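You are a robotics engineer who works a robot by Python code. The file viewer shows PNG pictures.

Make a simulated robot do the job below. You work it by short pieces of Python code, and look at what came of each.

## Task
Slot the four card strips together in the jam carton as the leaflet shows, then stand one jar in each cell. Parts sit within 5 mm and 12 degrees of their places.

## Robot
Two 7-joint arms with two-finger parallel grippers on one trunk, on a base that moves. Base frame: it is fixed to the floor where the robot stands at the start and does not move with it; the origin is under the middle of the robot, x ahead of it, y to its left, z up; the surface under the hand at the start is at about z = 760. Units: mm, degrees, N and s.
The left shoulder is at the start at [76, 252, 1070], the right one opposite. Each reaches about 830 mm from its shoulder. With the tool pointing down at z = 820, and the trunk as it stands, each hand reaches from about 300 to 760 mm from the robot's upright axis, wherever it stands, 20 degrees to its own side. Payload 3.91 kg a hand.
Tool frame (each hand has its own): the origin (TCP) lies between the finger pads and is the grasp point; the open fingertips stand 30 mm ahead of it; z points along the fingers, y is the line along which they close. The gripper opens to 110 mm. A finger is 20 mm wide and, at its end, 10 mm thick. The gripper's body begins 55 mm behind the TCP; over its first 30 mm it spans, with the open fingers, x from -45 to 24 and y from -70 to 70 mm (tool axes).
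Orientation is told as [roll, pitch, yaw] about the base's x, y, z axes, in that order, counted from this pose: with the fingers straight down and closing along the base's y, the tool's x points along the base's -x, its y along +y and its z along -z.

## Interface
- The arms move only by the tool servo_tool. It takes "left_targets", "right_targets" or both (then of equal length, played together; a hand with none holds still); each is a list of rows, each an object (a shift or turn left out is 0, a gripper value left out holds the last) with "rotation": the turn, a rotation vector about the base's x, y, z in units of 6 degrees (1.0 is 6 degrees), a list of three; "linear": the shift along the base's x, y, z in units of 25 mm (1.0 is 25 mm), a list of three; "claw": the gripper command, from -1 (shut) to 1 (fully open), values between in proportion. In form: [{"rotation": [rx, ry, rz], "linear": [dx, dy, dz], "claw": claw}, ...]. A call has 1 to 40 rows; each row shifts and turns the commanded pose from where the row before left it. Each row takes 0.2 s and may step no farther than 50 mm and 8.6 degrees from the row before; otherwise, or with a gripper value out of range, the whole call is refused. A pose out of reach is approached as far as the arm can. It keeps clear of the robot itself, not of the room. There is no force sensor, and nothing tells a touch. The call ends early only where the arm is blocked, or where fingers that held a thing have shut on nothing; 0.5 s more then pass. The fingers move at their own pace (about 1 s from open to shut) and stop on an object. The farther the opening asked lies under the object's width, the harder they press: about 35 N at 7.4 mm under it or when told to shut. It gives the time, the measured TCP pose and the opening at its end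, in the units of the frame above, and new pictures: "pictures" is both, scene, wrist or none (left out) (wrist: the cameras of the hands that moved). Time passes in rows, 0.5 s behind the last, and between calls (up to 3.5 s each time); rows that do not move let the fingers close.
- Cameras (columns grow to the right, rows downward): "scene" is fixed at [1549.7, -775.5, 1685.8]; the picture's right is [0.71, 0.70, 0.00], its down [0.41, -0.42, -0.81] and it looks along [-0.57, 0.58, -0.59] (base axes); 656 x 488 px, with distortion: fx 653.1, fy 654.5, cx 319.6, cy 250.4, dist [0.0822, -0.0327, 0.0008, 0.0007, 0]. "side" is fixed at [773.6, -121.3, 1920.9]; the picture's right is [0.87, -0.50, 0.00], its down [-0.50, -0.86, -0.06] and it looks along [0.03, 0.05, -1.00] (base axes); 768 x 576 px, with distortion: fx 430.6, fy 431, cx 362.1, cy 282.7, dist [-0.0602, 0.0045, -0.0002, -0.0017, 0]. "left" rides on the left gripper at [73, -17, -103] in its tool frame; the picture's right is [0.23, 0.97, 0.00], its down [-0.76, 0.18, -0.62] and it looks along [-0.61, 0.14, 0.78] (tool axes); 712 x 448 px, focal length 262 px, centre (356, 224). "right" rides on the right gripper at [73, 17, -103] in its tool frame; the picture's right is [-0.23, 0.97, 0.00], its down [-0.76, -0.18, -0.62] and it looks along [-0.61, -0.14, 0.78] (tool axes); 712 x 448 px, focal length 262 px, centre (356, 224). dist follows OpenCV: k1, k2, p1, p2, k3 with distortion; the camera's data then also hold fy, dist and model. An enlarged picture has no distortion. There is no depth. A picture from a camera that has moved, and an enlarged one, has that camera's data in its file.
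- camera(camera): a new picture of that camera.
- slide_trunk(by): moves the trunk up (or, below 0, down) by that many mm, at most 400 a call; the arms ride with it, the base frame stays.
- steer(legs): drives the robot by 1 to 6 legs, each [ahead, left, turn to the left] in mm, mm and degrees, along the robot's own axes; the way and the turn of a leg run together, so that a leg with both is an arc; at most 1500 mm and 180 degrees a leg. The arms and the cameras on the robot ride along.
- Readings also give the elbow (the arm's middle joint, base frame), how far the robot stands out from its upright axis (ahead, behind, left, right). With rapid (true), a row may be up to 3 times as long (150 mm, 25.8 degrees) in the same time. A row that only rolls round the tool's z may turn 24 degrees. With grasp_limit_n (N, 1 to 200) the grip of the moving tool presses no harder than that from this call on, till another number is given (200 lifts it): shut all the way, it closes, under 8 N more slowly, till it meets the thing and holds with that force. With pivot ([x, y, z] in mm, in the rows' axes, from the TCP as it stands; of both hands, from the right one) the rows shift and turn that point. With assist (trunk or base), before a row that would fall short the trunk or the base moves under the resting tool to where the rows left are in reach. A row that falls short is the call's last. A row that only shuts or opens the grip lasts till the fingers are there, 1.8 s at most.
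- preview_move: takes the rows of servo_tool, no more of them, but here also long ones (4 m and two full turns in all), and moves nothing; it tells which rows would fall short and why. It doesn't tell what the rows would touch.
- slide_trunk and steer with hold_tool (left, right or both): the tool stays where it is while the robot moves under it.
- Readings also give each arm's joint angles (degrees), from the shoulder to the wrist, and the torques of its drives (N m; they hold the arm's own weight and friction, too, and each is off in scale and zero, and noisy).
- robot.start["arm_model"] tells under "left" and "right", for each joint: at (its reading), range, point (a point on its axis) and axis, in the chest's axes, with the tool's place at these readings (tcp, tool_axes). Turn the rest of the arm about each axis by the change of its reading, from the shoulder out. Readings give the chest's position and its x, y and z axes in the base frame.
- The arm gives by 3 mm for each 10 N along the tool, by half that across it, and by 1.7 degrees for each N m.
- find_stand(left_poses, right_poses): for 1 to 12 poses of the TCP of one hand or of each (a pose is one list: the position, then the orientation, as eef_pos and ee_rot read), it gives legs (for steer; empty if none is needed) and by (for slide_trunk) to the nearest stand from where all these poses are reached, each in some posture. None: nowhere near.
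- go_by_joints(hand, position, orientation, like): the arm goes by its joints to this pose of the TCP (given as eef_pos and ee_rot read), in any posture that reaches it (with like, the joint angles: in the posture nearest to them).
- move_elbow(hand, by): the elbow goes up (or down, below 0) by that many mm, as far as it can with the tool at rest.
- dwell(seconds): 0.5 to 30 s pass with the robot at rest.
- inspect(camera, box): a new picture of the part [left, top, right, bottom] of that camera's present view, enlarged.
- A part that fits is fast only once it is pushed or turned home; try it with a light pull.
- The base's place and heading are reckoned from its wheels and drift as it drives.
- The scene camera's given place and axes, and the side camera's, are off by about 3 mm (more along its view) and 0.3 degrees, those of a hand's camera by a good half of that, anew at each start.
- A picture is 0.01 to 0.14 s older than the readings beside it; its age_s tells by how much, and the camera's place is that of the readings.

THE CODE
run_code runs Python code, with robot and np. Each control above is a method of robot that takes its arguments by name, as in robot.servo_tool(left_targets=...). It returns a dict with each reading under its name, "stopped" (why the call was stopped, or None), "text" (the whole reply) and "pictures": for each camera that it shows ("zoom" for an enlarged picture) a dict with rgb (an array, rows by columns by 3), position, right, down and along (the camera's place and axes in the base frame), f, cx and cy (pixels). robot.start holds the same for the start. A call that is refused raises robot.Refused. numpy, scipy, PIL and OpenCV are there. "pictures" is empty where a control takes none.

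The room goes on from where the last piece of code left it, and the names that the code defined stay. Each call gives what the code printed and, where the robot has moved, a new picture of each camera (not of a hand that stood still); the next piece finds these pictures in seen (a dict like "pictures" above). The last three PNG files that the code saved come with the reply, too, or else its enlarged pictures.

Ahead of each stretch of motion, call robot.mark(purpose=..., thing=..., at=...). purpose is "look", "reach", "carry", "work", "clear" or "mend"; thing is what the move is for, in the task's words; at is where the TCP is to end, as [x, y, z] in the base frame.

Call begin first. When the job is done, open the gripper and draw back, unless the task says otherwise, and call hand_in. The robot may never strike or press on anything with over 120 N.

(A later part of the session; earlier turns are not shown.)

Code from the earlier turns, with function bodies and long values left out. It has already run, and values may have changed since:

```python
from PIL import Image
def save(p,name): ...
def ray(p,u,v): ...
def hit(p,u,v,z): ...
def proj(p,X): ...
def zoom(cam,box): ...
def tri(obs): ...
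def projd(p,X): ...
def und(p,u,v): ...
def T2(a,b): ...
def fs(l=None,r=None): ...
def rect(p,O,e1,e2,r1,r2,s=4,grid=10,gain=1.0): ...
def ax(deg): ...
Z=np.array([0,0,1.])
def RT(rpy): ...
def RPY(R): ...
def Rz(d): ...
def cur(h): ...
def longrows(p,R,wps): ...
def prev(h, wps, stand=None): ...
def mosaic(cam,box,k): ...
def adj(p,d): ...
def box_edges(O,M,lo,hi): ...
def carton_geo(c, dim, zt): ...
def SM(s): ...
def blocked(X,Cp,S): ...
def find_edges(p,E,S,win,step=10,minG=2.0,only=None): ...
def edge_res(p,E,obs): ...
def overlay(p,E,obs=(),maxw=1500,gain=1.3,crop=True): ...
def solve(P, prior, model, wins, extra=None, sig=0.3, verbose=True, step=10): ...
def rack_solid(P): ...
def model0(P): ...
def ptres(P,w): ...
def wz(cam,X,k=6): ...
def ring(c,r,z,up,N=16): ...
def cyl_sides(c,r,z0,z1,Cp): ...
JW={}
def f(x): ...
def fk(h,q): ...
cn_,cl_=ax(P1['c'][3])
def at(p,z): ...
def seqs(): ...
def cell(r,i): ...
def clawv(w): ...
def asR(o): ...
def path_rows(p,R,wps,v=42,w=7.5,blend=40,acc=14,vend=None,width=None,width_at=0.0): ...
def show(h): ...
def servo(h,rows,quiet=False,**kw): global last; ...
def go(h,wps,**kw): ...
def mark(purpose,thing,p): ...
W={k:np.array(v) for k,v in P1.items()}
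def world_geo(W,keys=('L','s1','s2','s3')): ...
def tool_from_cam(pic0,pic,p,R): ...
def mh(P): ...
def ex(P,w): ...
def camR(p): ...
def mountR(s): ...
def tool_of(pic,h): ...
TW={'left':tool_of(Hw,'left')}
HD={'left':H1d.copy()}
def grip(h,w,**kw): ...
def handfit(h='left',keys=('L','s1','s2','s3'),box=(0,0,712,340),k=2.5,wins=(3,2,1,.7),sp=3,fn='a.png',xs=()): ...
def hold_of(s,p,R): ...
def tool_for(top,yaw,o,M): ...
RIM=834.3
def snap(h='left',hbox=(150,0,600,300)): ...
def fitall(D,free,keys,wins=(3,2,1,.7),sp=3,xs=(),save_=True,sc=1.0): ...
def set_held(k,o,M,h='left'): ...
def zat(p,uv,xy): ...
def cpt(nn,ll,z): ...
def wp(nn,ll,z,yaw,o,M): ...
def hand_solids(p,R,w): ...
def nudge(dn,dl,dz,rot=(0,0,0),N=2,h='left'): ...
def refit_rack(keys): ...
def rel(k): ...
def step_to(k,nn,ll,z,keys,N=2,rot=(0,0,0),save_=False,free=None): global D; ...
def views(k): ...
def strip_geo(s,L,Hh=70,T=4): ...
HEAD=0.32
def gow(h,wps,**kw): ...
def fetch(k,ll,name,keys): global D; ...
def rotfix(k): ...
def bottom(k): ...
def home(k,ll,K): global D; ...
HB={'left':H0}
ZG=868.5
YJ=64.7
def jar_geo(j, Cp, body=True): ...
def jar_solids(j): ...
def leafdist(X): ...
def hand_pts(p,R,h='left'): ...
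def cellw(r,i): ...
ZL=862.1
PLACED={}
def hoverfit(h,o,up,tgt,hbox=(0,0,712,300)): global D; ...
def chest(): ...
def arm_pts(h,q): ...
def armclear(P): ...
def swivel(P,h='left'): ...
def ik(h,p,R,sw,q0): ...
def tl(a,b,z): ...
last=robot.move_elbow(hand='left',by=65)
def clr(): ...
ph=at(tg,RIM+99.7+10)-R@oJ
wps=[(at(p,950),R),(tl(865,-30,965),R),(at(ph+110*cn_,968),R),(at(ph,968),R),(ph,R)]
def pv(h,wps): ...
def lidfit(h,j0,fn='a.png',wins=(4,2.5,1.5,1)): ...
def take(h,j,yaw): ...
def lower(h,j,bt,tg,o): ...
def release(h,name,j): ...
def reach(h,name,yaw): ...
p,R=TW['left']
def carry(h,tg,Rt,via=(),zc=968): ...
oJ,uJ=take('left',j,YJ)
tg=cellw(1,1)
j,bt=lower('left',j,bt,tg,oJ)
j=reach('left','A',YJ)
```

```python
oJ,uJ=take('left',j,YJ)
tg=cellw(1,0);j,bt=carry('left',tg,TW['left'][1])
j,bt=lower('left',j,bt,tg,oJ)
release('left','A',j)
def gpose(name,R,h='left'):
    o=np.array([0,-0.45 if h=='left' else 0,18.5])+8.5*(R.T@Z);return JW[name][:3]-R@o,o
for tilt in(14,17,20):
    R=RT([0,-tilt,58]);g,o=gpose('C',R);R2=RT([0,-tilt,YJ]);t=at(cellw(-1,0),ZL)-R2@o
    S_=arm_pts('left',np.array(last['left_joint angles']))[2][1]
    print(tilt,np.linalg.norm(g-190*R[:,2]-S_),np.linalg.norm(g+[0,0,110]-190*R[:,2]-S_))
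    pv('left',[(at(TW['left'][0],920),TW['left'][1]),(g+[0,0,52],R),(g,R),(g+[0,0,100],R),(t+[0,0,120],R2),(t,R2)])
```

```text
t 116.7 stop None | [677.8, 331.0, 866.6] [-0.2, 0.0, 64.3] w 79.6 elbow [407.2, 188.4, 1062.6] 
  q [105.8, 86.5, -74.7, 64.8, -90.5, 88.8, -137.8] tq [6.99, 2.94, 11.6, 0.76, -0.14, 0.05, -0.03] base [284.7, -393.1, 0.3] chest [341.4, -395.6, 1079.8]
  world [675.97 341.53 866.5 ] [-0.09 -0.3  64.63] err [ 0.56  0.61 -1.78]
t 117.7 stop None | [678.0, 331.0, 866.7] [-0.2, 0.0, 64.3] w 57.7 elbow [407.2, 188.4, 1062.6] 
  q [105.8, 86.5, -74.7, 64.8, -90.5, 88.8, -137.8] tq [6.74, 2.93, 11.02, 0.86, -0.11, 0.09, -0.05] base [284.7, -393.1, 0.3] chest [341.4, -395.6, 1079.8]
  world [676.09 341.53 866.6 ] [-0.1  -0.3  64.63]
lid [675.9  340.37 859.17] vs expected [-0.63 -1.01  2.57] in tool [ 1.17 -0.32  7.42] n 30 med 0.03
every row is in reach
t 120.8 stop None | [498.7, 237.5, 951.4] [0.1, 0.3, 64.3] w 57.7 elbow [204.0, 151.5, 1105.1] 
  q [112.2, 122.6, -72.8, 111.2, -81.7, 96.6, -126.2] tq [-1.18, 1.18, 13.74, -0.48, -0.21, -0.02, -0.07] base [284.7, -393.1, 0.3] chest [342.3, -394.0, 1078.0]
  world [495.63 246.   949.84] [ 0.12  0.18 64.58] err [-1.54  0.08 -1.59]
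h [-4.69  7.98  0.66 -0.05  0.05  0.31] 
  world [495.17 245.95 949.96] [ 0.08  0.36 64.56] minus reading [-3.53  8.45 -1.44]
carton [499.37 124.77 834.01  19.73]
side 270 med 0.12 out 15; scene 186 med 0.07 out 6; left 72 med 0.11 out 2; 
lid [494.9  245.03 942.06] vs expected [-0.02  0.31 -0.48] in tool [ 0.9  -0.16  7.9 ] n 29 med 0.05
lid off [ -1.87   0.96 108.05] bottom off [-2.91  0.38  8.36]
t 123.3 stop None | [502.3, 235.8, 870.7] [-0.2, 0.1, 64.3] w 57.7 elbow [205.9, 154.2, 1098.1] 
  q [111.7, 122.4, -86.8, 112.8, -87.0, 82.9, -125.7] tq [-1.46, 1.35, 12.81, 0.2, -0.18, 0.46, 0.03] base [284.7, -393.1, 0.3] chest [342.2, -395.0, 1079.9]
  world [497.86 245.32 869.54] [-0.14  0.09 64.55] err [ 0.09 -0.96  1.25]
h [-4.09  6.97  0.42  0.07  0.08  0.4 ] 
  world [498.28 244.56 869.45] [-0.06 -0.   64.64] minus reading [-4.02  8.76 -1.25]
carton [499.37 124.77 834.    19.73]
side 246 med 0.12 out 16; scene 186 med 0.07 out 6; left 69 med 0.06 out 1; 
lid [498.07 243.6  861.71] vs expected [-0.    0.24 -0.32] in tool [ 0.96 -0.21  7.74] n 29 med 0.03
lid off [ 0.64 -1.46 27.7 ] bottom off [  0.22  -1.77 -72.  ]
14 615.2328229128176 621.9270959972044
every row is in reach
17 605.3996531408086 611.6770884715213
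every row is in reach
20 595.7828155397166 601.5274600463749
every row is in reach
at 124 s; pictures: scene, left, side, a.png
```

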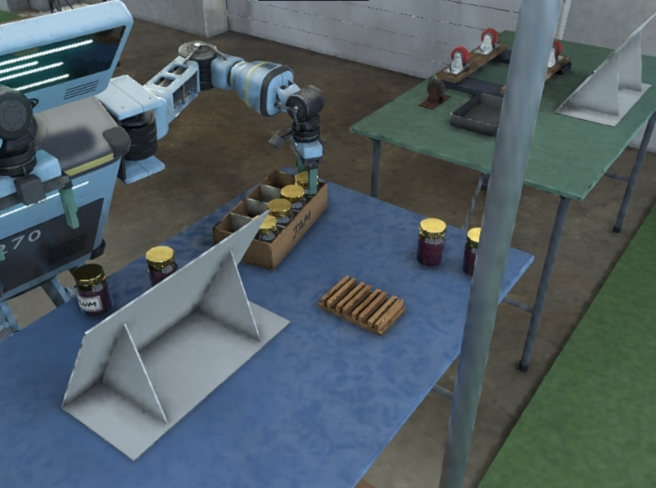

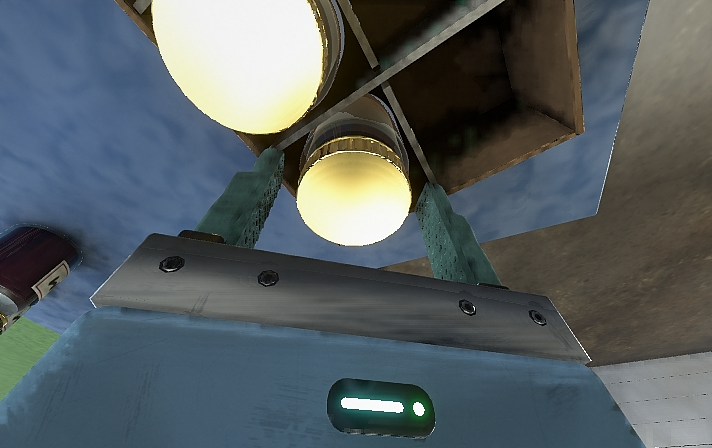

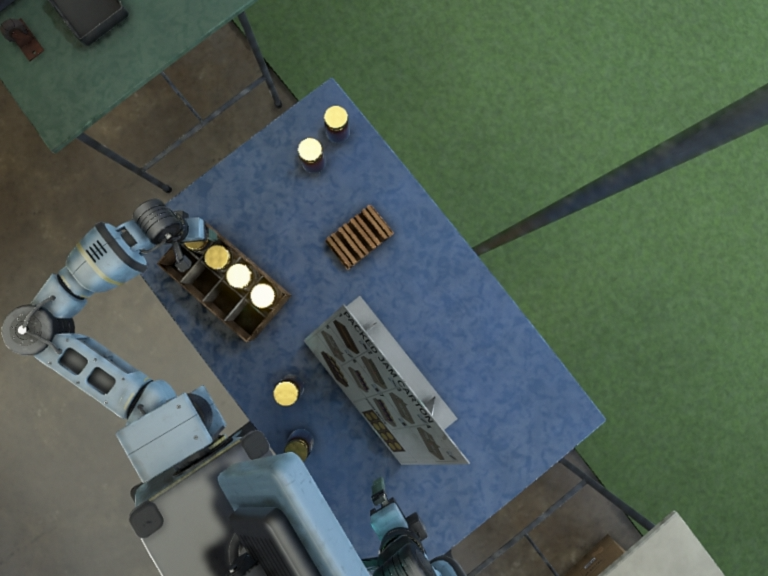

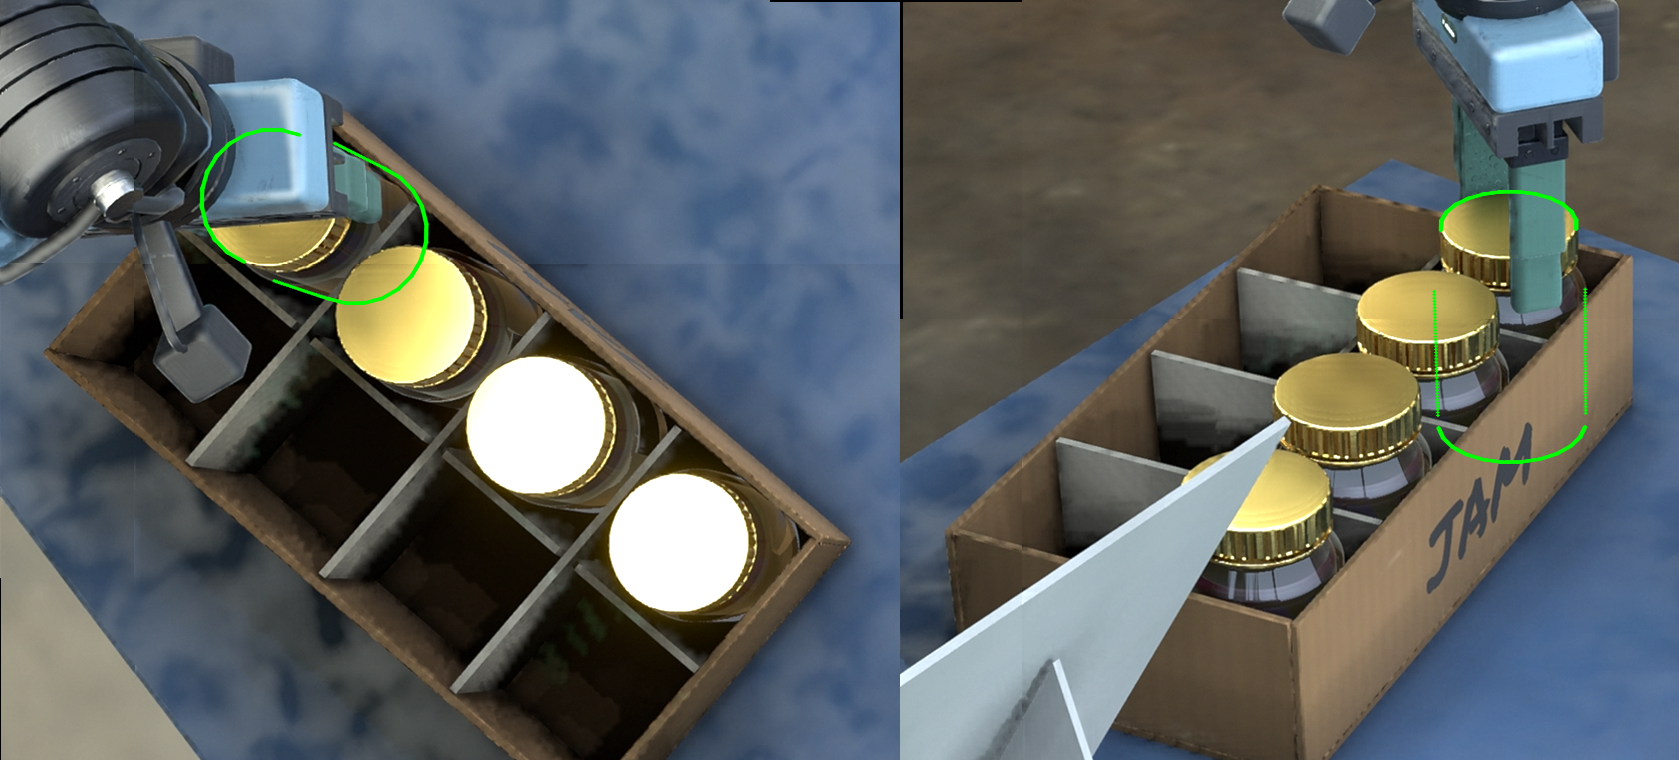

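```python
def reachR(h,name,Rg):
    p,R=TW[h];g,o=gpose(name,Rg,h);mark('reach','jar',g)
    gow(h,[(at(p,920),R),(at(g,920),Rg),(g+[0,0,14],Rg)],v=40,blend=[22,17],acc=10,vend=8)
    return lidfit(h,JW[name],fn='b.png')
RC=RT([0,-14,58]);j=reachR('left','C',RC)
oJ,uJ=take('left',j,RC)
tg=cellw(-1,0);j,bt=carry('left',tg,Rz(YJ-58)@TW['left'][1],zc=990)
```

```text
t 127.5 stop None | [859.2, 278.8, 882.7] [0.0, -13.9, 57.7] w 79.6 elbow [545.9, 130.4, 1048.7] 
  q [113.2, 60.0, -72.1, 46.4, -109.8, 84.3, -137.2] tq [12.45, 1.47, 9.19, 2.0, -0.25, -0.28, -0.07] base [284.7, -393.1, 0.3] chest [342.2, -394.8, 1078.6]
  world [856.77 289.37 883.17] [  0.05 -13.98  58.  ] err [ 0.23 -0.31  1.26]
lid [860.28 293.97 859.66] vs expected [0.98 0.73 1.2 ] in tool [ 0.1  -0.56 24.21] n 36 med 0.07
t 128.6 stop None | [858.9, 280.9, 868.6] [0.0, -13.9, 57.7] w 79.6 elbow [548.7, 130.3, 1044.0] 
  q [111.7, 59.7, -72.1, 45.6, -109.4, 82.6, -137.3] tq [12.47, 1.17, 8.82, 1.45, -0.25, -0.26, -0.07] base [284.7, -393.1, 0.3] chest [342.2, -394.9, 1078.6]
  world [858.04 290.57 868.99] [  0.07 -14.16  58.09] err [ 0.51  0.17 -0.12]
t 129.6 stop None | [859.2, 280.6, 868.4] [-0.1, -13.9, 57.8] w 57.3 elbow [548.7, 130.3, 1044.0] 
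  q [111.6, 59.6, -72.0, 45.6, -109.4, 82.5, -137.3] tq [12.8, 1.47, 8.88, 2.32, -0.21, -0.27, -0.03] base [284.7, -393.1, 0.3] chest [342.3, -394.9, 1078.6]
  world [858.28 290.33 868.86] [ -0.   -14.15  58.13]
lid [860.69 293.61 860.55] vs expected [-0.36 -0.3   1.13] in tool [-1.91 -0.3   9.05] n 29 med 0.06
every row is in reach
t 134.2 stop None | [425.5, 207.7, 951.6] [-0.1, -14.1, 64.2] w 57.3 elbow [116.4, 86.3, 1060.4] 
  q [125.0, 140.9, -76.6, 131.2, -93.0, 94.9, -127.0] tq [-4.41, -1.51, 12.71, -0.23, -0.48, -0.34, -0.06] base [284.7, -393.1, 0.3] chest [342.4, -394.5, 1078.2]
  world [422.73 217.18 951.31] [ -0.   -14.07  64.56] err [-0.18  1.82 -0.99]
h [-5.57  7.22 -1.21  0.22 -0.22  0.2 ] 
  world [421.99 216.78 950.07] [ -0.17 -14.25  64.48] minus reading [-3.51  9.08 -1.53]
carton [499.39 124.77 833.99  19.72]
side 280 med 0.10 out 17; scene 178 med 0.07 out 5; left 68 med 0.07 out 0; 
lid [424.11 220.44 941.78] vs expected [0.07 0.12 0.01] in tool [-2.05 -0.31  9.07] n 28 med 0.08
lid off [ -0.24   1.72 107.79] bottom off [0.09 1.63 8.09]
at 134 s; pictures: scene, left, side, b.png, a.png
```

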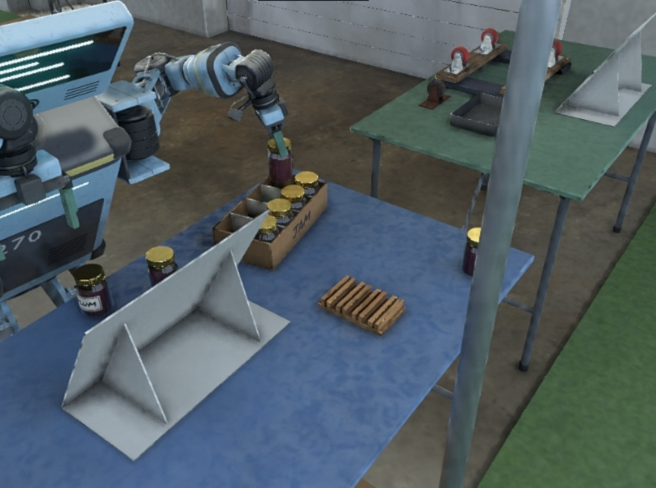

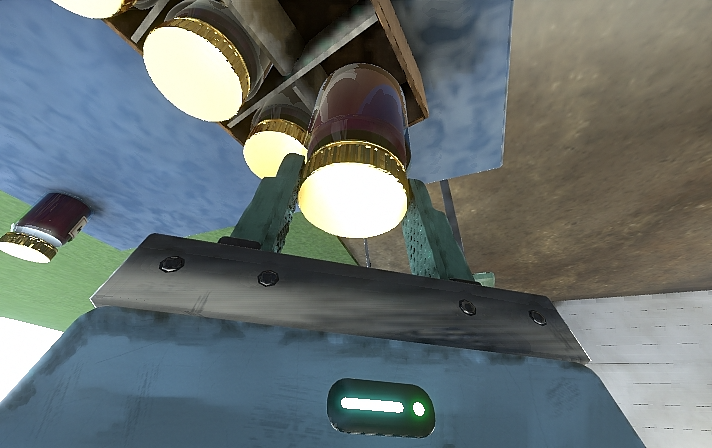

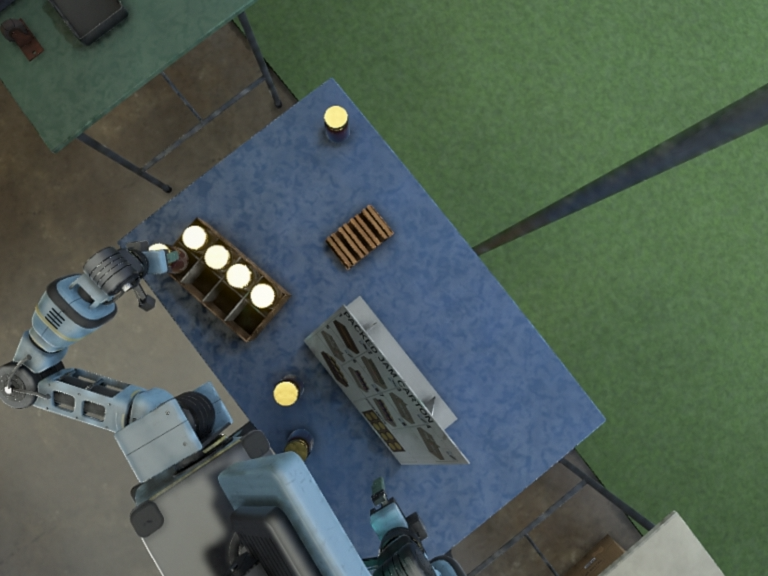

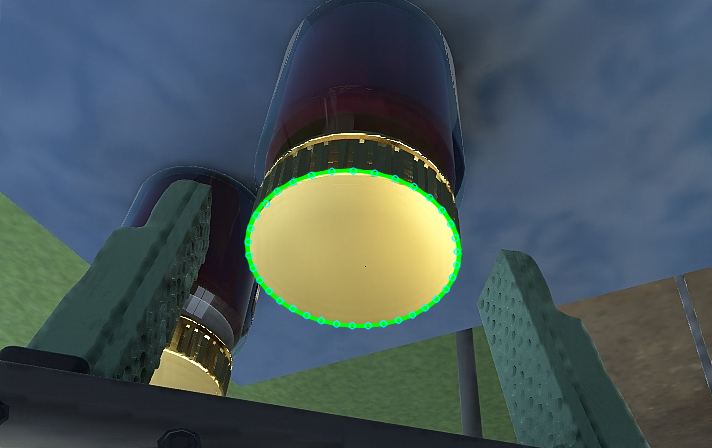

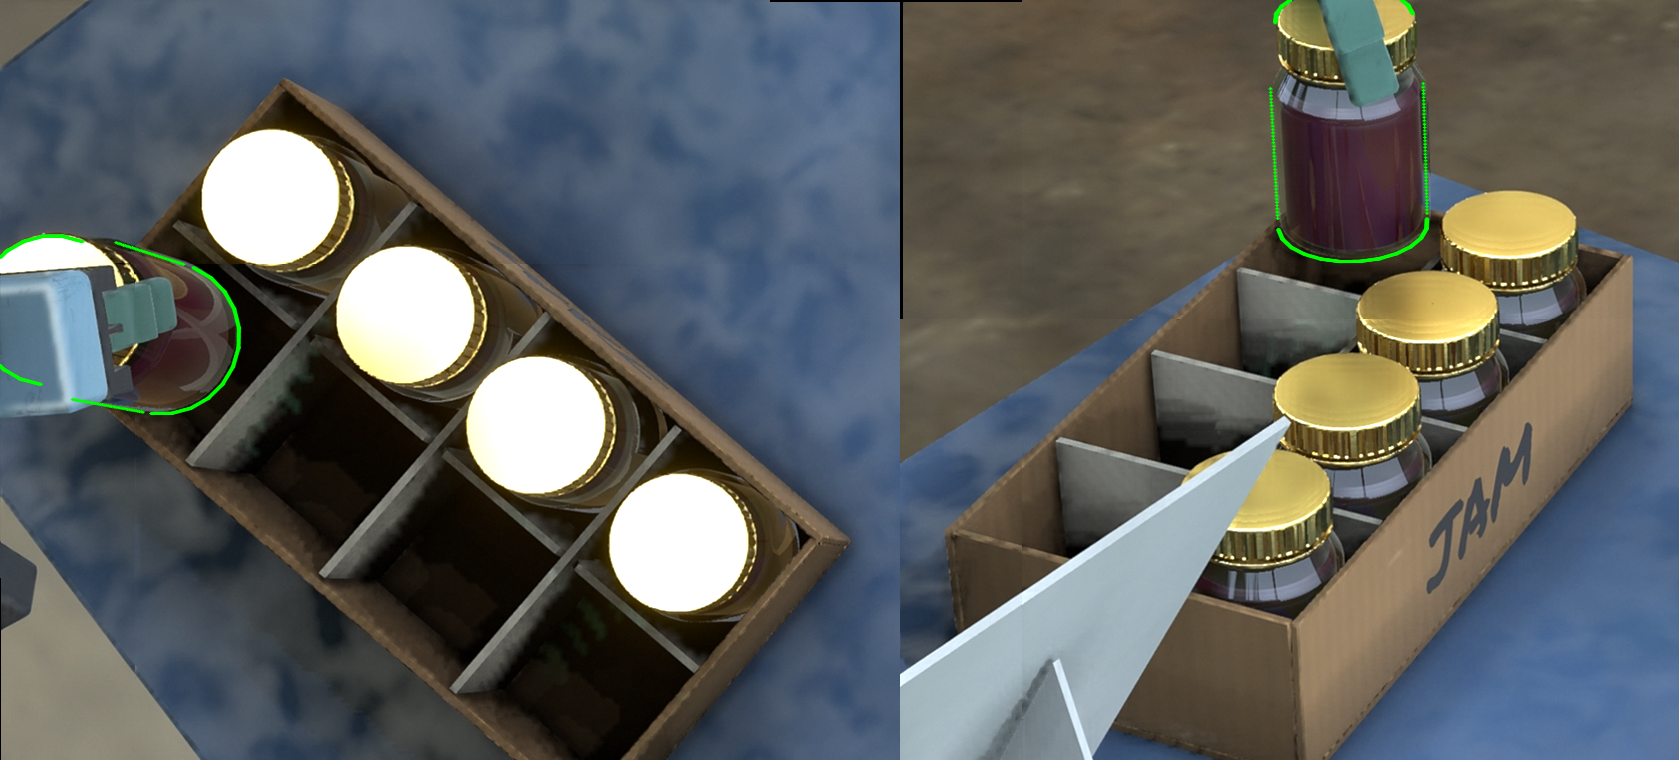

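```python
j,bt=lower('left',j,bt,tg,oJ)
release('left','C',j)
def prev2(steps,stand):
    # steps: list of (left wp or None, right wp or None); stand: true base pose in the world
    b=last['robot x, y, heading'];M=Rz(b[2]-stand[2]);kw={}
    for i,h in enumerate(('left','right')):
        p,R=cur(h);w=[];c=(p,R)
        for s in steps:
            if s[i] is not None: c=(M@(np.array(s[i][0])-[stand[0],stand[1],0])+[b[0],b[1],0],M@asR(s[i][1]))
            w.append(c)
        kw[h+'_targets']=longrows(p,R,w)
    try: return robot.preview_move(**kw)['text']
    except robot.Refused as e: return 'REF '+str(e)
import re
def short(t): return re.sub(r'; (with assist|another posture|the last pose)[^)]*','',t).replace('\n',' ')
for st in[(160,20,-15),(157,70,-15),(157,115,-15),(160,160,-15),(180,100,-10),(140,120,-20)]:
    print(st)
    for yd,yp,ci in((10,-25.3,3),(30,64.7,3),(10,-25.3,2),(30,64.7,2),(30,64.7,1)):
        R=RT([0,-14,yd]);g,o=gpose('D',R);R2=RT([0,-14,yp]);t=at(cellw(-1,ci),ZL)-R2@o
        print('   D',yd,yp,ci,short(prev2([((g+[0,0,50],R),(at(JW['H'],915),-25.3)),((g,R),None),((g+[0,0,110],R),None),((t+[0,0,118],R2),None),((t,R2),None)],st)))
    R=RT([0,-14,20]);g,o=gpose('D',R)
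    for yp in(-25.3,64.7):
      for ci in(1,2):
        t=at(cellw(-1,ci),872)
        print('   G',yp,ci,short(prev2([((g+[0,0,50],R),(at(JW['G'],915),yp)),(None,(at(JW['G'],868),yp)),(None,(at(JW['G'],968),yp)),(None,(at(t,968),yp)),(None,(t,yp))],st)))
```

```text
t 136.4 stop None | [426.0, 206.7, 872.9] [0.0, -14.3, 64.1] w 57.3 elbow [112.8, 79.0, 1042.2] 
  q [127.7, 143.2, -93.3, 132.9, -104.8, 84.8, -126.2] tq [-5.07, -1.99, 9.65, 1.93, 0.05, -0.17, -0.01] base [284.7, -393.1, 0.3] chest [342.5, -394.7, 1077.6]
  world [421.8  216.95 870.59] [  0.01 -14.52  64.46] err [-0.77  1.73  1.9 ]
h [-5.23  6.34 -0.9   0.12 -0.3   0.17] 
  world [422.3  215.91 870.76] [ -0.11 -14.46  64.45] minus reading [-3.7   9.21 -2.14]
carton [499.36 124.82 833.98  19.72]
side 276 med 0.10 out 21; scene 178 med 0.07 out 6; left 71 med 0.07 out 0; 
lid [424.32 219.37 862.72] vs expected [-0.04 -0.1   0.25] in tool [-1.87 -0.31  8.78] n 28 med 0.09
lid off [-0.4   0.64 28.72] bottom off [  0.12   0.89 -70.98]
(160, 20, -15)
   D 10 -25.3 3 every row is in reach
   D 30 64.7 3 every row is in reach
   D 10 -25.3 2 left hand would fall short: row 4, 5 (row 4: joint 4 at its end (1 is at the shoulder); short by 76.0 mm and 5.0 degrees)
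   D 30 64.7 2 every row is in reach
   D 30 64.7 1 left hand would fall short: row 4, 5 (row 4: joint 4 at its end (1 is at the shoulder); short by 75.0 mm and 5.0 degrees)
   G -25.3 1 right hand would fall short: row 4, 5 (row 4: the arm would meet the robot's body; short by 107.0 mm and 0.0 degrees; no clear posture reaches the last pose from here; it does with the base 0.0 mm ahead and 100.0 to the left; it does with the tool turned by [25.0, 17.0, 0.0] degrees about the base axes)
   G -25.3 2 right hand would fall short: row 4 (row 4: the arm would meet the robot's body; short by 6.0 mm and 0.0 degrees)
   G 64.7 1 right hand would fall short: row 4, 5 (row 4: the arm would meet the robot's body; short by 74.0 mm and 0.0 degrees; no clear posture reaches the last pose from here; it does with the base 0.0 mm ahead and 100.0 to the left; it does with the tool turned by [12.0, 9.0, 0.0] degrees about the base axes)
   G 64.7 2 every row is in reach
(157, 70, -15)
   D 10 -25.3 3 every row is in reach
   D 30 64.7 3 every row is in reach
   D 10 -25.3 2 left hand would fall short: row 4, 5 (row 4: the arm would meet the robot's body; short by 22.0 mm and 1.0 degrees)
   D 30 64.7 2 every row is in reach
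   D 30 64.7 1 left hand would fall short: row 5 (row 5: joint 4 at its end (1 is at the shoulder); short by 110.0 mm and 0.0 degrees)
   G -25.3 1 right hand would fall short: row 4, 5 (row 4: the arm would meet the robot's body; short by 68.0 mm and 0.0 degrees)
   G -25.3 2 every row is in reach
   G 64.7 1 right hand would fall short: row 1, 2, 3, 4, 5 (row 1: joint 7 at its end (1 is at the shoulder); short by 15.0 mm and 5.0 degrees)
   G 64.7 2 right hand would fall short: row 1, 2, 3 (row 1: joint 7 at its end (1 is at the shoulder); short by 15.0 mm and 5.0 degrees)
(157, 115, -15)
   D 10 -25.3 3 every row is in reach
   D 30 64.7 3 every row is in reach
   D 10 -25.3 2 left hand would fall short: row 4 (row 4: the arm would meet the robot's body; short by 5.0 mm and 0.0 degrees)
   D 30 64.7 2 every row is in reach
   D 30 64.7 1 every row is in reach
   G -25.3 1 right hand would fall short: row 4 (row 4: the arm would meet the robot's body; short by 41.0 mm and 0.0 degrees)
   G -25.3 2 every row is in reach
   G 64.7 1 right hand would fall short: row 1, 2, 3, 4 (row 1: joint 7 at its end (1 is at the shoulder); short by 32.0 mm and 10.0 degrees)
   G 64.7 2 right hand would fall short: row 1, 2, 3, 4 (row 1: joint 7 at its end (1 is at the shoulder); short by 32.0 mm and 10.0 degrees)
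(160, 160, -15)
   D 10 -25.3 3 every row is in reach
   D 30 64.7 3 every row is in reach
   D 10 -25.3 2 every row is in reach
   D 30 64.7 2 every row is in reach
   D 30 64.7 1 every row is in reach
   G -25.3 1 right hand would fall short: row 4 (row 4: the arm would meet the robot's body; short by 20.0 mm and 0.0 degrees)
   G -25.3 2 every row is in reach
   G 64.7 1 right hand would fall short: row 1, 2, 3, 4 (row 1: joint 6, 7 at its end (1 is at the shoulder); short by 51.0 mm and 14.0 degrees)
   G 64.7 2 right hand would fall short: row 1, 2, 3, 4 (row 1: joint 6, 7 at its end (1 is at the shoulder); short by 51.0 mm and 14.0 degrees)
(180, 100, -10)
   D 10 -25.3 3 every row is in reach
   D 30 64.7 3 every row is in reach
   D 10 -25.3 2 left hand would fall short: row 4, 5 (row 4: the arm would meet the robot's body; short by 34.0 mm and 2.0 degrees)
   D 30 64.7 2 every row is in reach
   D 30 64.7 1 left hand would fall short: row 4, 5 (row 4: the arm would meet the robot's body; short by 8.0 mm and 0.0 degrees)
   G -25.3 1 right hand would fall short: row 4, 5 (row 4: the arm would meet the robot's body; short by 94.0 mm and 0.0 degrees)
   G -25.3 2 every row is in reach
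   G 64.7 1 right hand would fall short: row 1, 2, 3 (row 1: joint 7 at its end (1 is at the shoulder); short by 18.0 mm and 5.0 degrees)
   G 64.7 2 right hand would fall short: row 1, 2, 3 (row 1: joint 7 at its end (1 is at the shoulder); short by 18.0 mm and 5.0 degrees)
(140, 120, -20)
   D 10 -25.3 3 every row is in reach
   D 30 64.7 3 every row is in reach
   D 10 -25.3 2 every row is in reach
   D 30 64.7 2 every row is in reach
   D 30 64.7 1 every row is in reach
   G -25.3 1 right hand would fall short: row 4 (row 4: the arm would meet the robot's body; short by 26.0 mm and 0.0 degrees)
   G -25.3 2 every row is in reach
   G 64.7 1 right hand would fall short: row 1, 2, 3, 4 (row 1: joint 6, 7 at its end (1 is at the shoulder); short by 42.0 mm and 14.0 degrees)
   G 64.7 2 right hand would fall short: row 1, 2, 3, 4 (row 1: joint 6, 7 at its end (1 is at the shoulder); short by 42.0 mm and 14.0 degrees)
at 137 s; pictures: scene, left, side, a.png
```

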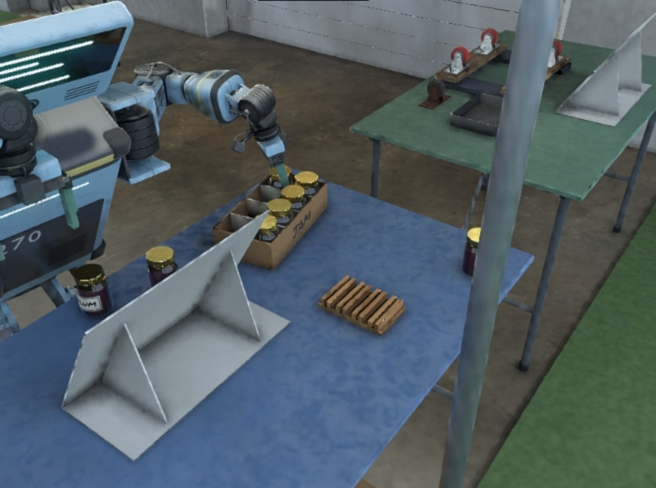

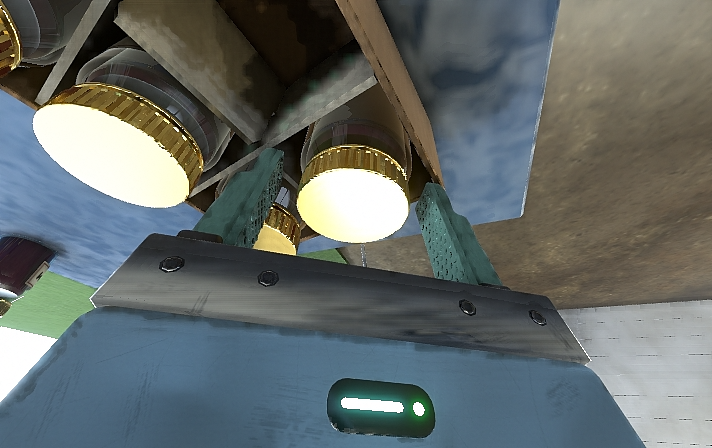

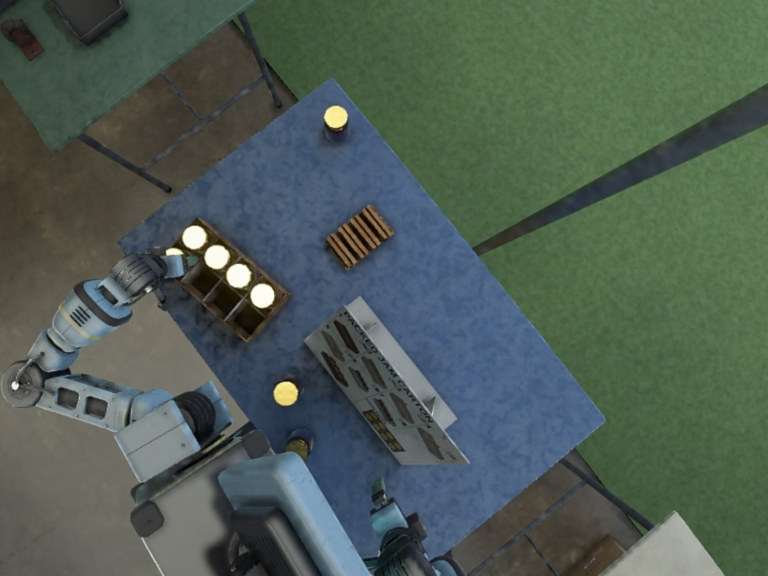

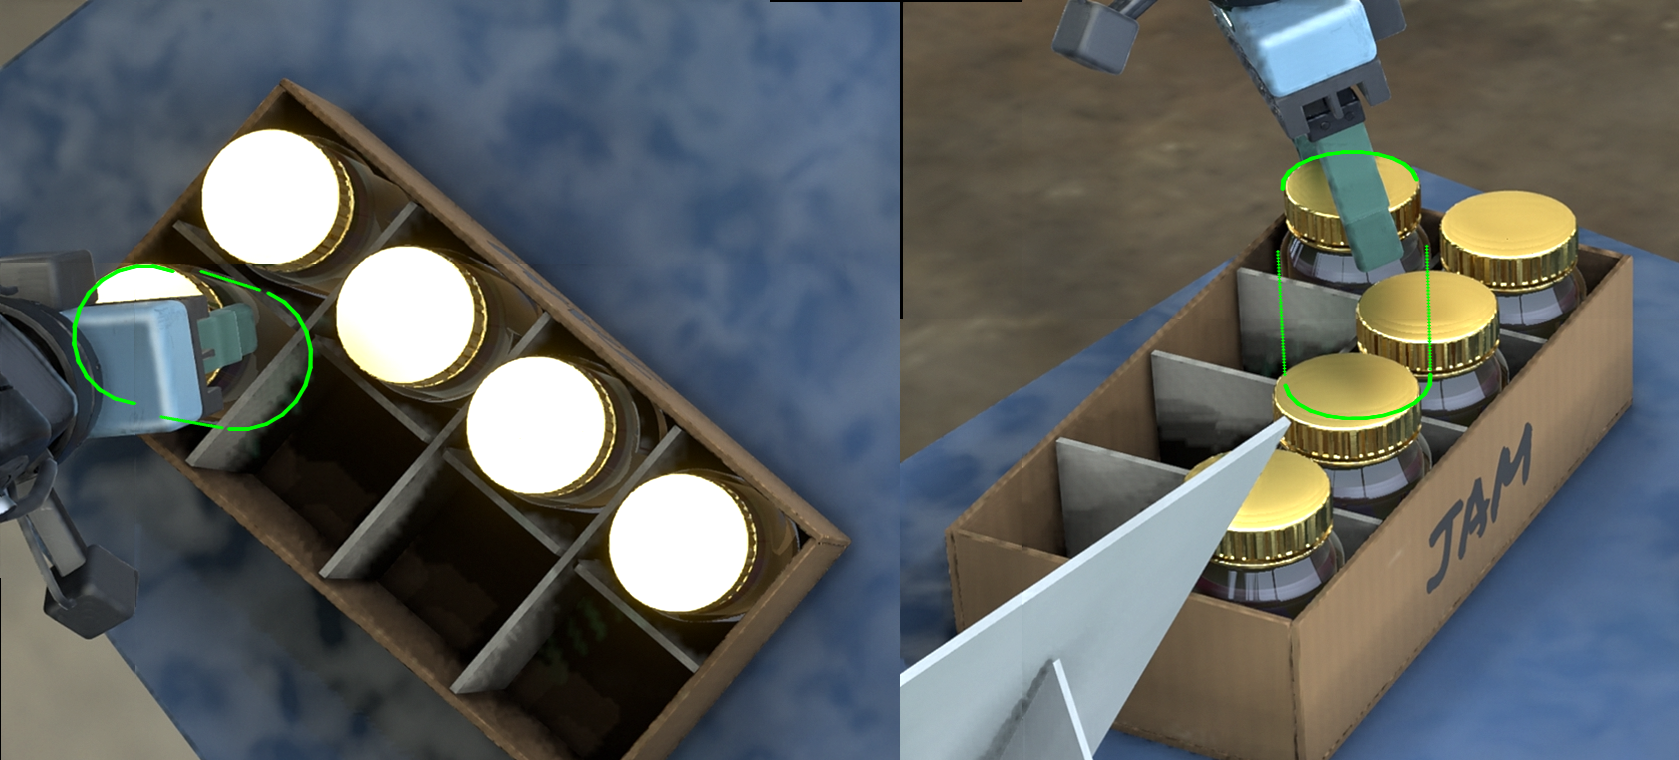

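```python
RD=RT([0,-14,25]);gD,o=gpose('D',RD);R2=RT([0,-14,YJ]);t=at(cellw(-1,1),ZL)-R2@o;YR=-25.3
ok=True
for st in[(143,140,-19),(155,130,-19),(131,130,-18),(150,152,-20)]:
    a=short(prev2([((gD+[0,0,50],RD),(at(JW['G'],915),YR)),((gD,RD),None),((gD+[0,0,118],RD),None),((t+[0,0,118],R2),None),((t,R2),None)],st))
    b=short(prev2([((gD+[0,0,50],RD),(at(JW['G'],915),YR))]+[(None,(x,YR)) for k,ci in(('G',2),('H',3)) for x in(at(JW[k],920),at(JW[k],868),at(JW[k],968),at(cellw(-1,ci),968),at(cellw(-1,ci),872),at(cellw(-1,ci),920))],st))
    print(st,a,'|',b)
    if st==(143,140,-19): ok=a.startswith('every') and b.startswith('every')
assert ok
b0=np.array(last['robot x, y, heading']);bw=np.array([b0[0]-3.5+2.8,b0[1]+9.5-1.2,0]);hw=b0[2]+HEAD
st=np.array([143,140,0.]);th=-19-hw
d=Rz(-th/2)@Rz(-hw)@(st-bw)/np.sinc(np.radians(th)/2/np.pi);print(d,th)
pre=Rz(-th)@(at(gD,922)-st)+bw;Rpre=Rz(-th)@RD;print(pre)
p,R=TW['left'];wps=[(at(p,922),R),(pre,Rpre)];assert pv('left',wps)
mark('reach','far jar',gD)
gow('left',wps,v=42,blend=22,acc=10)
last=robot.steer(legs=[[float(d[0]),float(d[1]),float(th)]]);print(last['text'])
```

```text
(143, 140, -19) every row is in reach | every row is in reach
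(155, 130, -19) every row is in reach | every row is in reach
(131, 130, -18) every row is in reach | every row is in reach
(150, 152, -20) every row is in reach | every row is in reach
[-224.1   497.97    0.  ] -19.62
[983.58  69.68 922.  ]
every row is in reach
t 141.1 stop None | [987.4, 57.4, 921.3] [0.4, -13.5, 44.4] w 80.3 elbow [649.0, 18.9, 1080.2] 
  q [123.4, 34.0, -84.0, 39.2, -105.1, 86.8, -131.0] tq [17.16, -0.35, 7.67, 1.63, -0.39, -0.29, 0.0] base [284.7, -393.1, 0.3] chest [341.3, -394.6, 1079.3]
  world [983.93  66.59 920.74] [  0.55 -13.58  44.77] err [ 0.35 -3.1  -1.26]
t: 149.7
left_eef_pos: [956.7, 293.1, 922.6]
left_ee_rot: [0.5, -13.6, 26.5]
left_gripper_width: 80.3
left_joint angles: [123.3, 34.1, -84.0, 39.5, -105.1, 86.8, -130.8]
left_joint torques: [17.23, -0.81, 7.85, 1.45, -0.32, -0.22, 0.01]
left_elbow: [623.9, 361.9, 1081.2]
right_eef_pos: [457.3, -117.2, 1122.4]
right_ee_rot: [0.0, 0.0, -17.5]
right_gripper_width: 110.2
right_joint angles: [137.7, 24.6, -60.6, 113.7, -59.8, 115.1, -80.2]
right_joint torques: [17.32, 0.53, 4.28, -5.19, 0.01, -0.05, -0.18]
right_elbow: [395.6, -382.0, 1169.5]
trunk travel left (down, up): [-332.0, 182.0]
robot x, y, heading: [152.8, 78.3, -17.8]
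stands out: [753.0, 310.0, 496.0, 439.0]
chest position: [204.9, 60.9, 1080.0]
chest axes: [[0.8102, -0.2561, -0.5273], [0.3014, 0.9535, 0.0], [0.5028, -0.1589, 0.8497]]
stopped in leg 1: the robot was blocked (the scanner: something stands in the base's way); the commanded pose is now the measured one
at 150 s; pictures: scene, right, left, side
```

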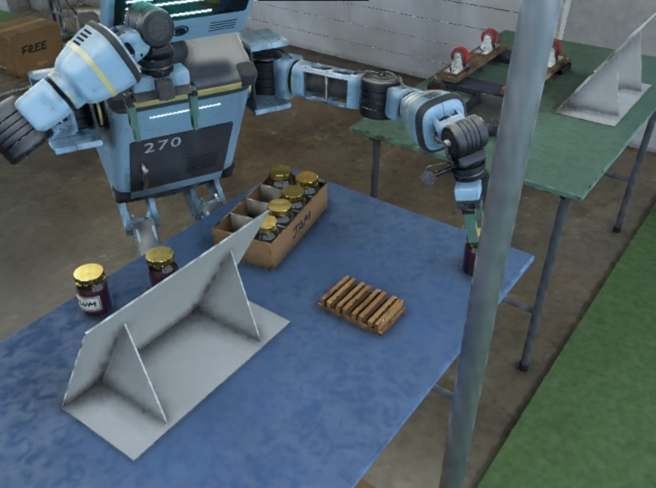

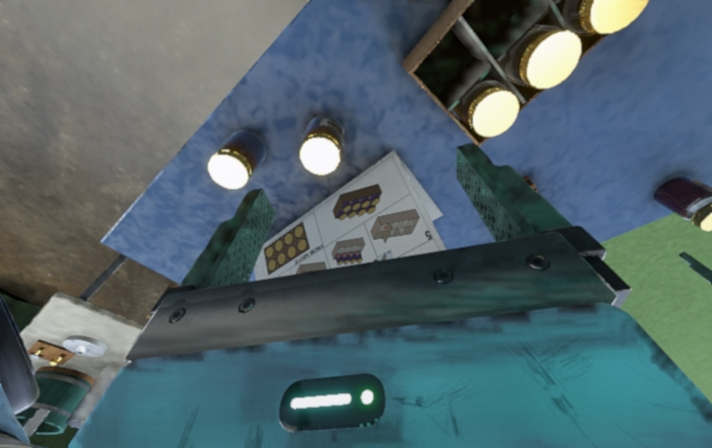

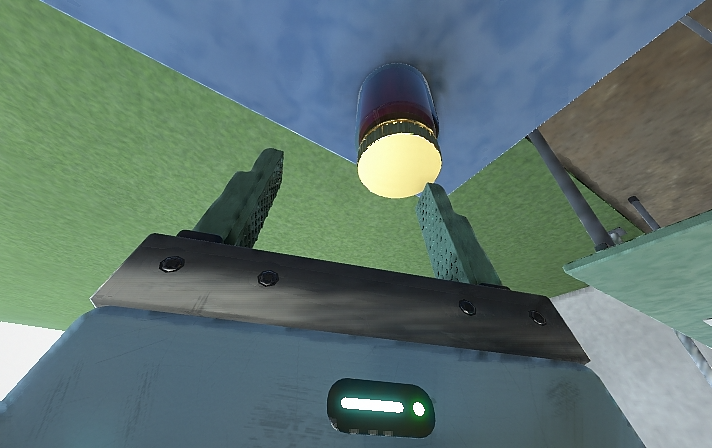

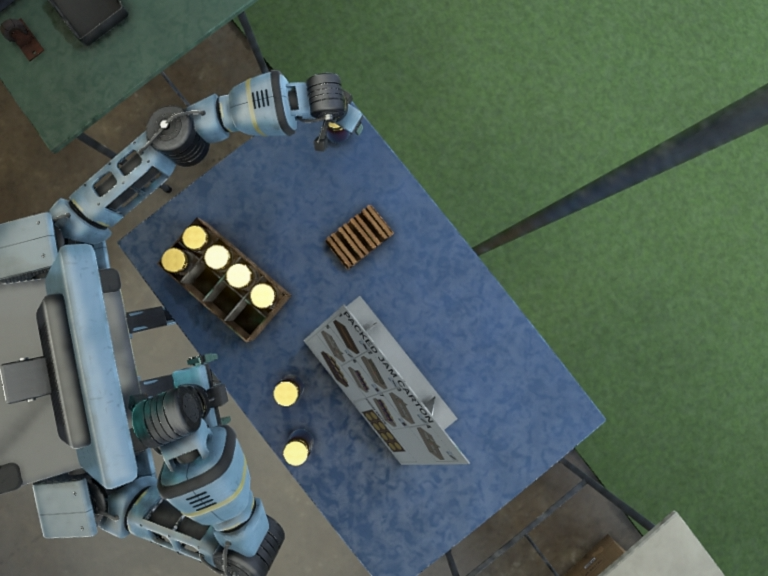

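```python
def regis(h,box,h0,lids,sp=12,wins=(12,8,4,2,1),fn='a.png',k=2.5):
    Hp=mosaic(h,box,k);w=last[h+'_gripper_width']
    def m(P):
        E,S=world_geo(W,());pic=adj(Hp,P['h'])
        for q in lids: E=E+[(A,B,Z,-Z) for A,B,_,_ in ring(q,28.88,q[2],1,24)];S=S+jar_solids(q)
        return [(pic,E,S+hand_solids(*tool_of(pic,h),w))]
    Q,o=solve({'h':h0},{'h':(h0,np.array([sp,sp,2,.25,.25,.8]))},m,wins,step=10)
    HD[h]=Q['h'];TW[h]=tool_of(adj(Hp,HD[h]),h)
    print('  world',TW[h][0],RPY(TW[h][1]),'minus reading',TW[h][0]-cur(h)[0])
    if fn: Image.fromarray(overlay(*m(Q)[0][:2],o[0],gain=1)).save(fn)
pr=seen['right'];e=np.mean([JW['G'][:3]-hit(pr,320,156,858.2),JW['H'][:3]-hit(pr,228,171,858.2)],0);print(e)
regis('right',[190,0,680,200],np.r_[e[:2],0,0,0,0.3],[JW['G'],JW['H'],PLACED['E'],PLACED['F'],PLACED['B']],wins=(4,2.5,1.5,1))
pl=seen['left'];e=JW['D'][:3]-hit(pl,399,164,858.4);print(e)
HD['left']=np.r_[e[:2],0.3,0.13,0,HD['right'][5]]
j=lidfit('left',JW['D'],fn='b.png')
HD['left'][:2]+=(JW['D'][:3]-j)[:2];HB={h:HD[h].copy() for h in HD};HEAD=HD['right'][5]
j=lidfit('left',JW['D'],fn='b.png');print(TW['left'][0]-cur('left')[0])
def pvw(steps):
    kw={}
    for i,h in enumerate(('left','right')):
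        p,R=TW[h];w=[];c=(p,R)
        for s in steps:
            if s[i] is not None: c=(np.array(s[i][0]),asR(s[i][1]))
            w.append(c)
        kw[h+'_targets']=longrows(p,R,w)
    try: return short(robot.preview_move(**kw)['text'])
    except robot.Refused as e: return 'REF '+str(e)
for tilt in(12,14):
  RD=RT([0,-tilt,27]);gD,o=gpose('D',RD)
  for ci in(1,2):
    for yp in(64.7,78):
        R2=RT([0,-tilt,yp]);t=at(cellw(-1,ci),ZL)-R2@o
        print(tilt,ci,yp,pvw([((gD+[0,0,14],RD),(at(JW['G'],915),YR)),((gD,RD),None),((gD+[0,0,118],RD),None),((t+[0,0,118],R2),None),((t+[0,0,60],R2),None),((t-[0,0,4],R2),None)]))
print(pvw([(None,(at(JW['G'],915),YR))]+[(None,(x,YR)) for k,ci in(('G',2),('H',3)) for x in(at(JW[k],920),at(JW[k],868),at(JW[k],968),at(cellw(-1,ci),968),at(cellw(-1,ci),872),at(cellw(-1,ci),920))]))
```

```text
[ 1.16  2.28 -0.16]
h [-0.5   4.35  0.78  0.01 -0.06 -0.  ] +- [0.69 0.5  0.23 0.06 0.1  0.04]
right 117 med 0.24 out 17; 
  world [ 455.75 -113.54 1122.62] [ -0.06  -0.02 -17.6 ] minus reading [-1.55  3.66  0.22]
[3.32 7.54 0.06]
lid [962.73 338.89 858.12] vs expected [ 3.91  4.21 -0.34] in tool [-1.64 32.35 64.38] n 32 med 0.06
lid [958.85 334.71 858.06] vs expected [ 0.03  0.04 -0.4 ] in tool [-1.67 32.36 64.44] n 32 med 0.06
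[ 2.01  4.61 -2.62]
12 1 64.7 left hand would fall short: row 5, 6 (row 5: joint 4 at its end (1 is at the shoulder); short by 48.0 mm and 0.0 degrees)
12 1 78 left hand would fall short: row 5, 6 (row 5: joint 4 at its end (1 is at the shoulder); short by 28.0 mm and 0.0 degrees)
12 2 64.7 every row is in reach
12 2 78 every row is in reach
14 1 64.7 left hand would fall short: row 5, 6 (row 5: joint 4 at its end (1 is at the shoulder); short by 39.0 mm and 0.0 degrees)
14 1 78 left hand would fall short: row 5, 6 (row 5: joint 4 at its end (1 is at the shoulder); short by 10.0 mm and 0.0 degrees)
14 2 64.7 every row is in reach
14 2 78 every row is in reach
every row is in reach
at 150 s; pictures: scene, side, a.png, b.png
```

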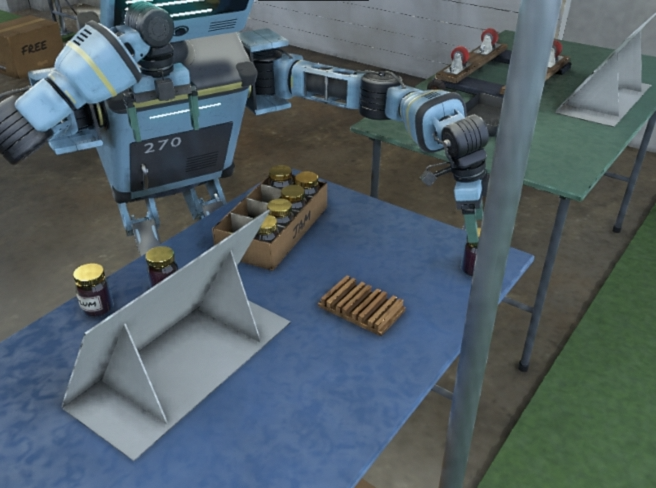

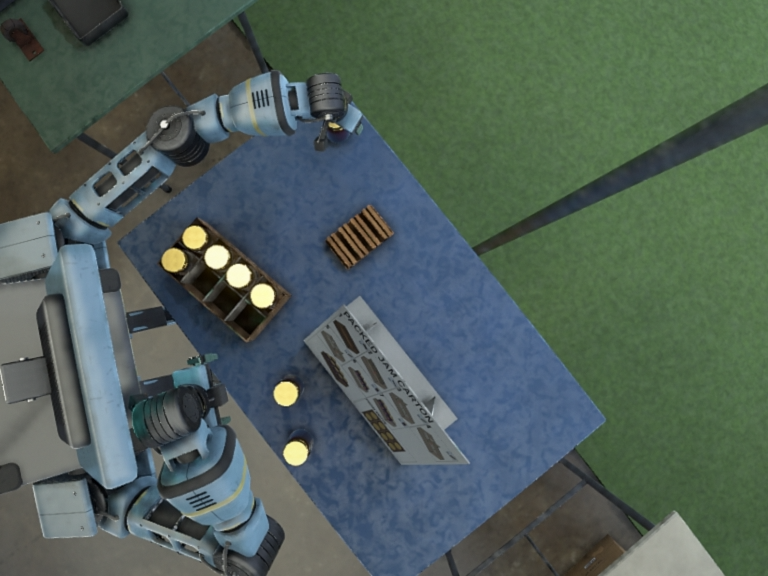

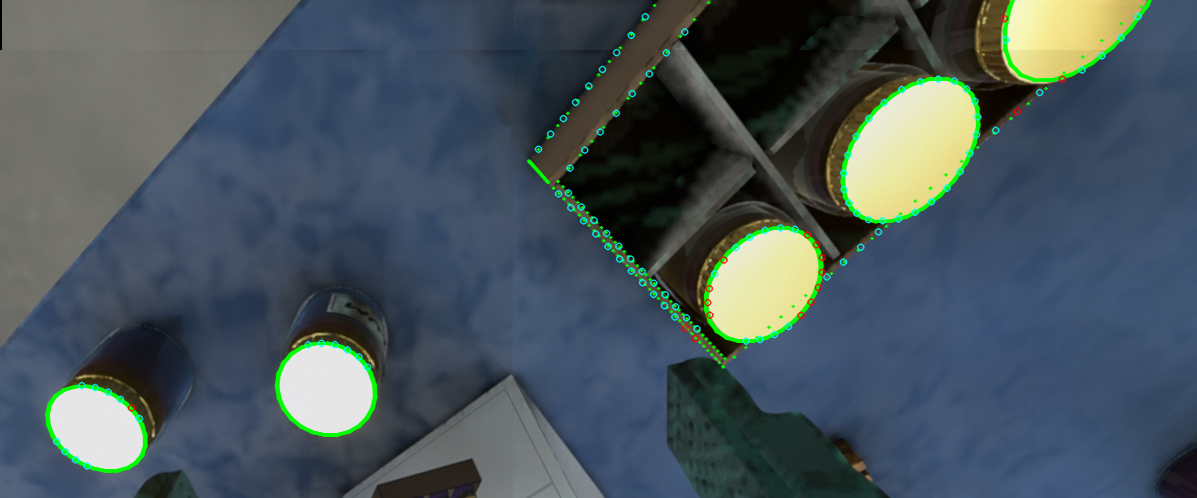

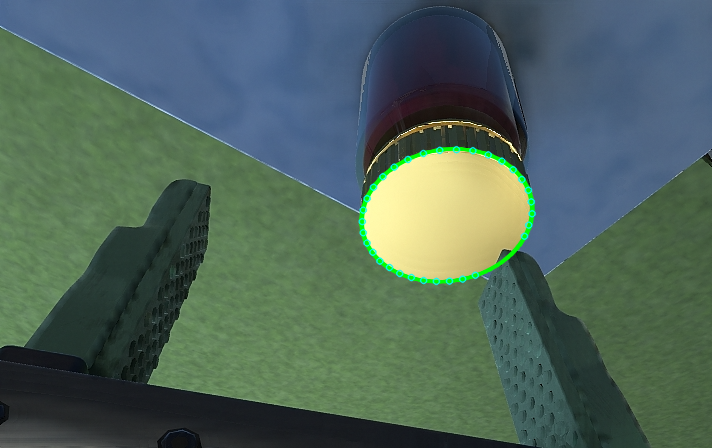

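```python
for tilt,yp in((18,78),(22,78),(25,75),(18,145),(22,145)):
    RD=RT([0,-tilt,27]);gD,o=gpose('D',RD);R2=RT([0,-tilt,yp]);t=at(cellw(-1,1),ZL)-R2@o
    print('L',tilt,yp,pvw([((gD+[0,0,14],RD),(at(JW['G'],915),YR)),((gD,RD),None),((gD+[0,0,118],RD),None),((t+[0,0,118],R2),None),((t+[0,0,60],R2),None),((t-[0,0,4],R2),None),((t+[-6,6,-4],R2),None),((t+[-6,6,85],R2),None)]))
for tilt,yg,yp in((0,20,64.7),(10,20,64.7),(14,20,64.7),(18,20,64.7),(14,20,55),(14,0,55),(0,-60,-115.3)):
    RG=RT([0,-tilt,yg]);gG,o=gpose('G',RG,'right');R2=RT([0,-tilt,yp]);t=at(cellw(-1,1),ZL)-R2@o
    print('R',tilt,yg,yp,pvw([(None,x) for x in[(gG+[0,0,50],RG),(gG,RG),(gG+[0,0,102],RG),(t+[0,0,98],R2),(t+[0,0,50],R2),(t-[0,0,4],R2),(t+[-6,6,-4],R2),(t+[-6,6,90],R2)]]))
```

```text
L 18 78 left hand would fall short: row 7, 8 (row 7: joint 4 at its end (1 is at the shoulder); short by 7.0 mm and 0.0 degrees)
L 22 78 every row is in reach
L 25 75 every row is in reach
L 18 145 every row is in reach
L 22 145 every row is in reach
R 0 20 64.7 right hand would fall short: row 4, 5, 6, 7, 8 (row 4: the arm would meet the robot's body; short by 23.0 mm and 3.0 degrees)
R 10 20 64.7 right hand would fall short: row 8 (row 8: the arm would meet the robot's body; short by 39.0 mm and 0.0 degrees)
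R 14 20 64.7 right hand would fall short: row 8 (row 8: the arm would meet the robot's body; short by 40.0 mm and 0.0 degrees)
R 18 20 64.7 right hand would fall short: row 5, 6, 7, 8 (row 5: the arm would meet the robot's body; short by 39.0 mm and 0.0 degrees)
R 14 20 55 right hand would fall short: row 4, 5, 6, 7, 8 (row 4: the arm would meet the robot's body; short by 16.0 mm and 2.0 degrees)
R 14 0 55 right hand would fall short: row 4, 5, 6, 7, 8 (row 4: the arm would meet the robot's body; short by 17.0 mm and 3.0 degrees)
R 0 -60 -115.3 right hand would fall short: row 4, 5, 6, 7, 8 (row 4: the arm would meet the robot's body; short by 34.0 mm and 5.0 degrees)
at 150 s; pictures: scene, side
```

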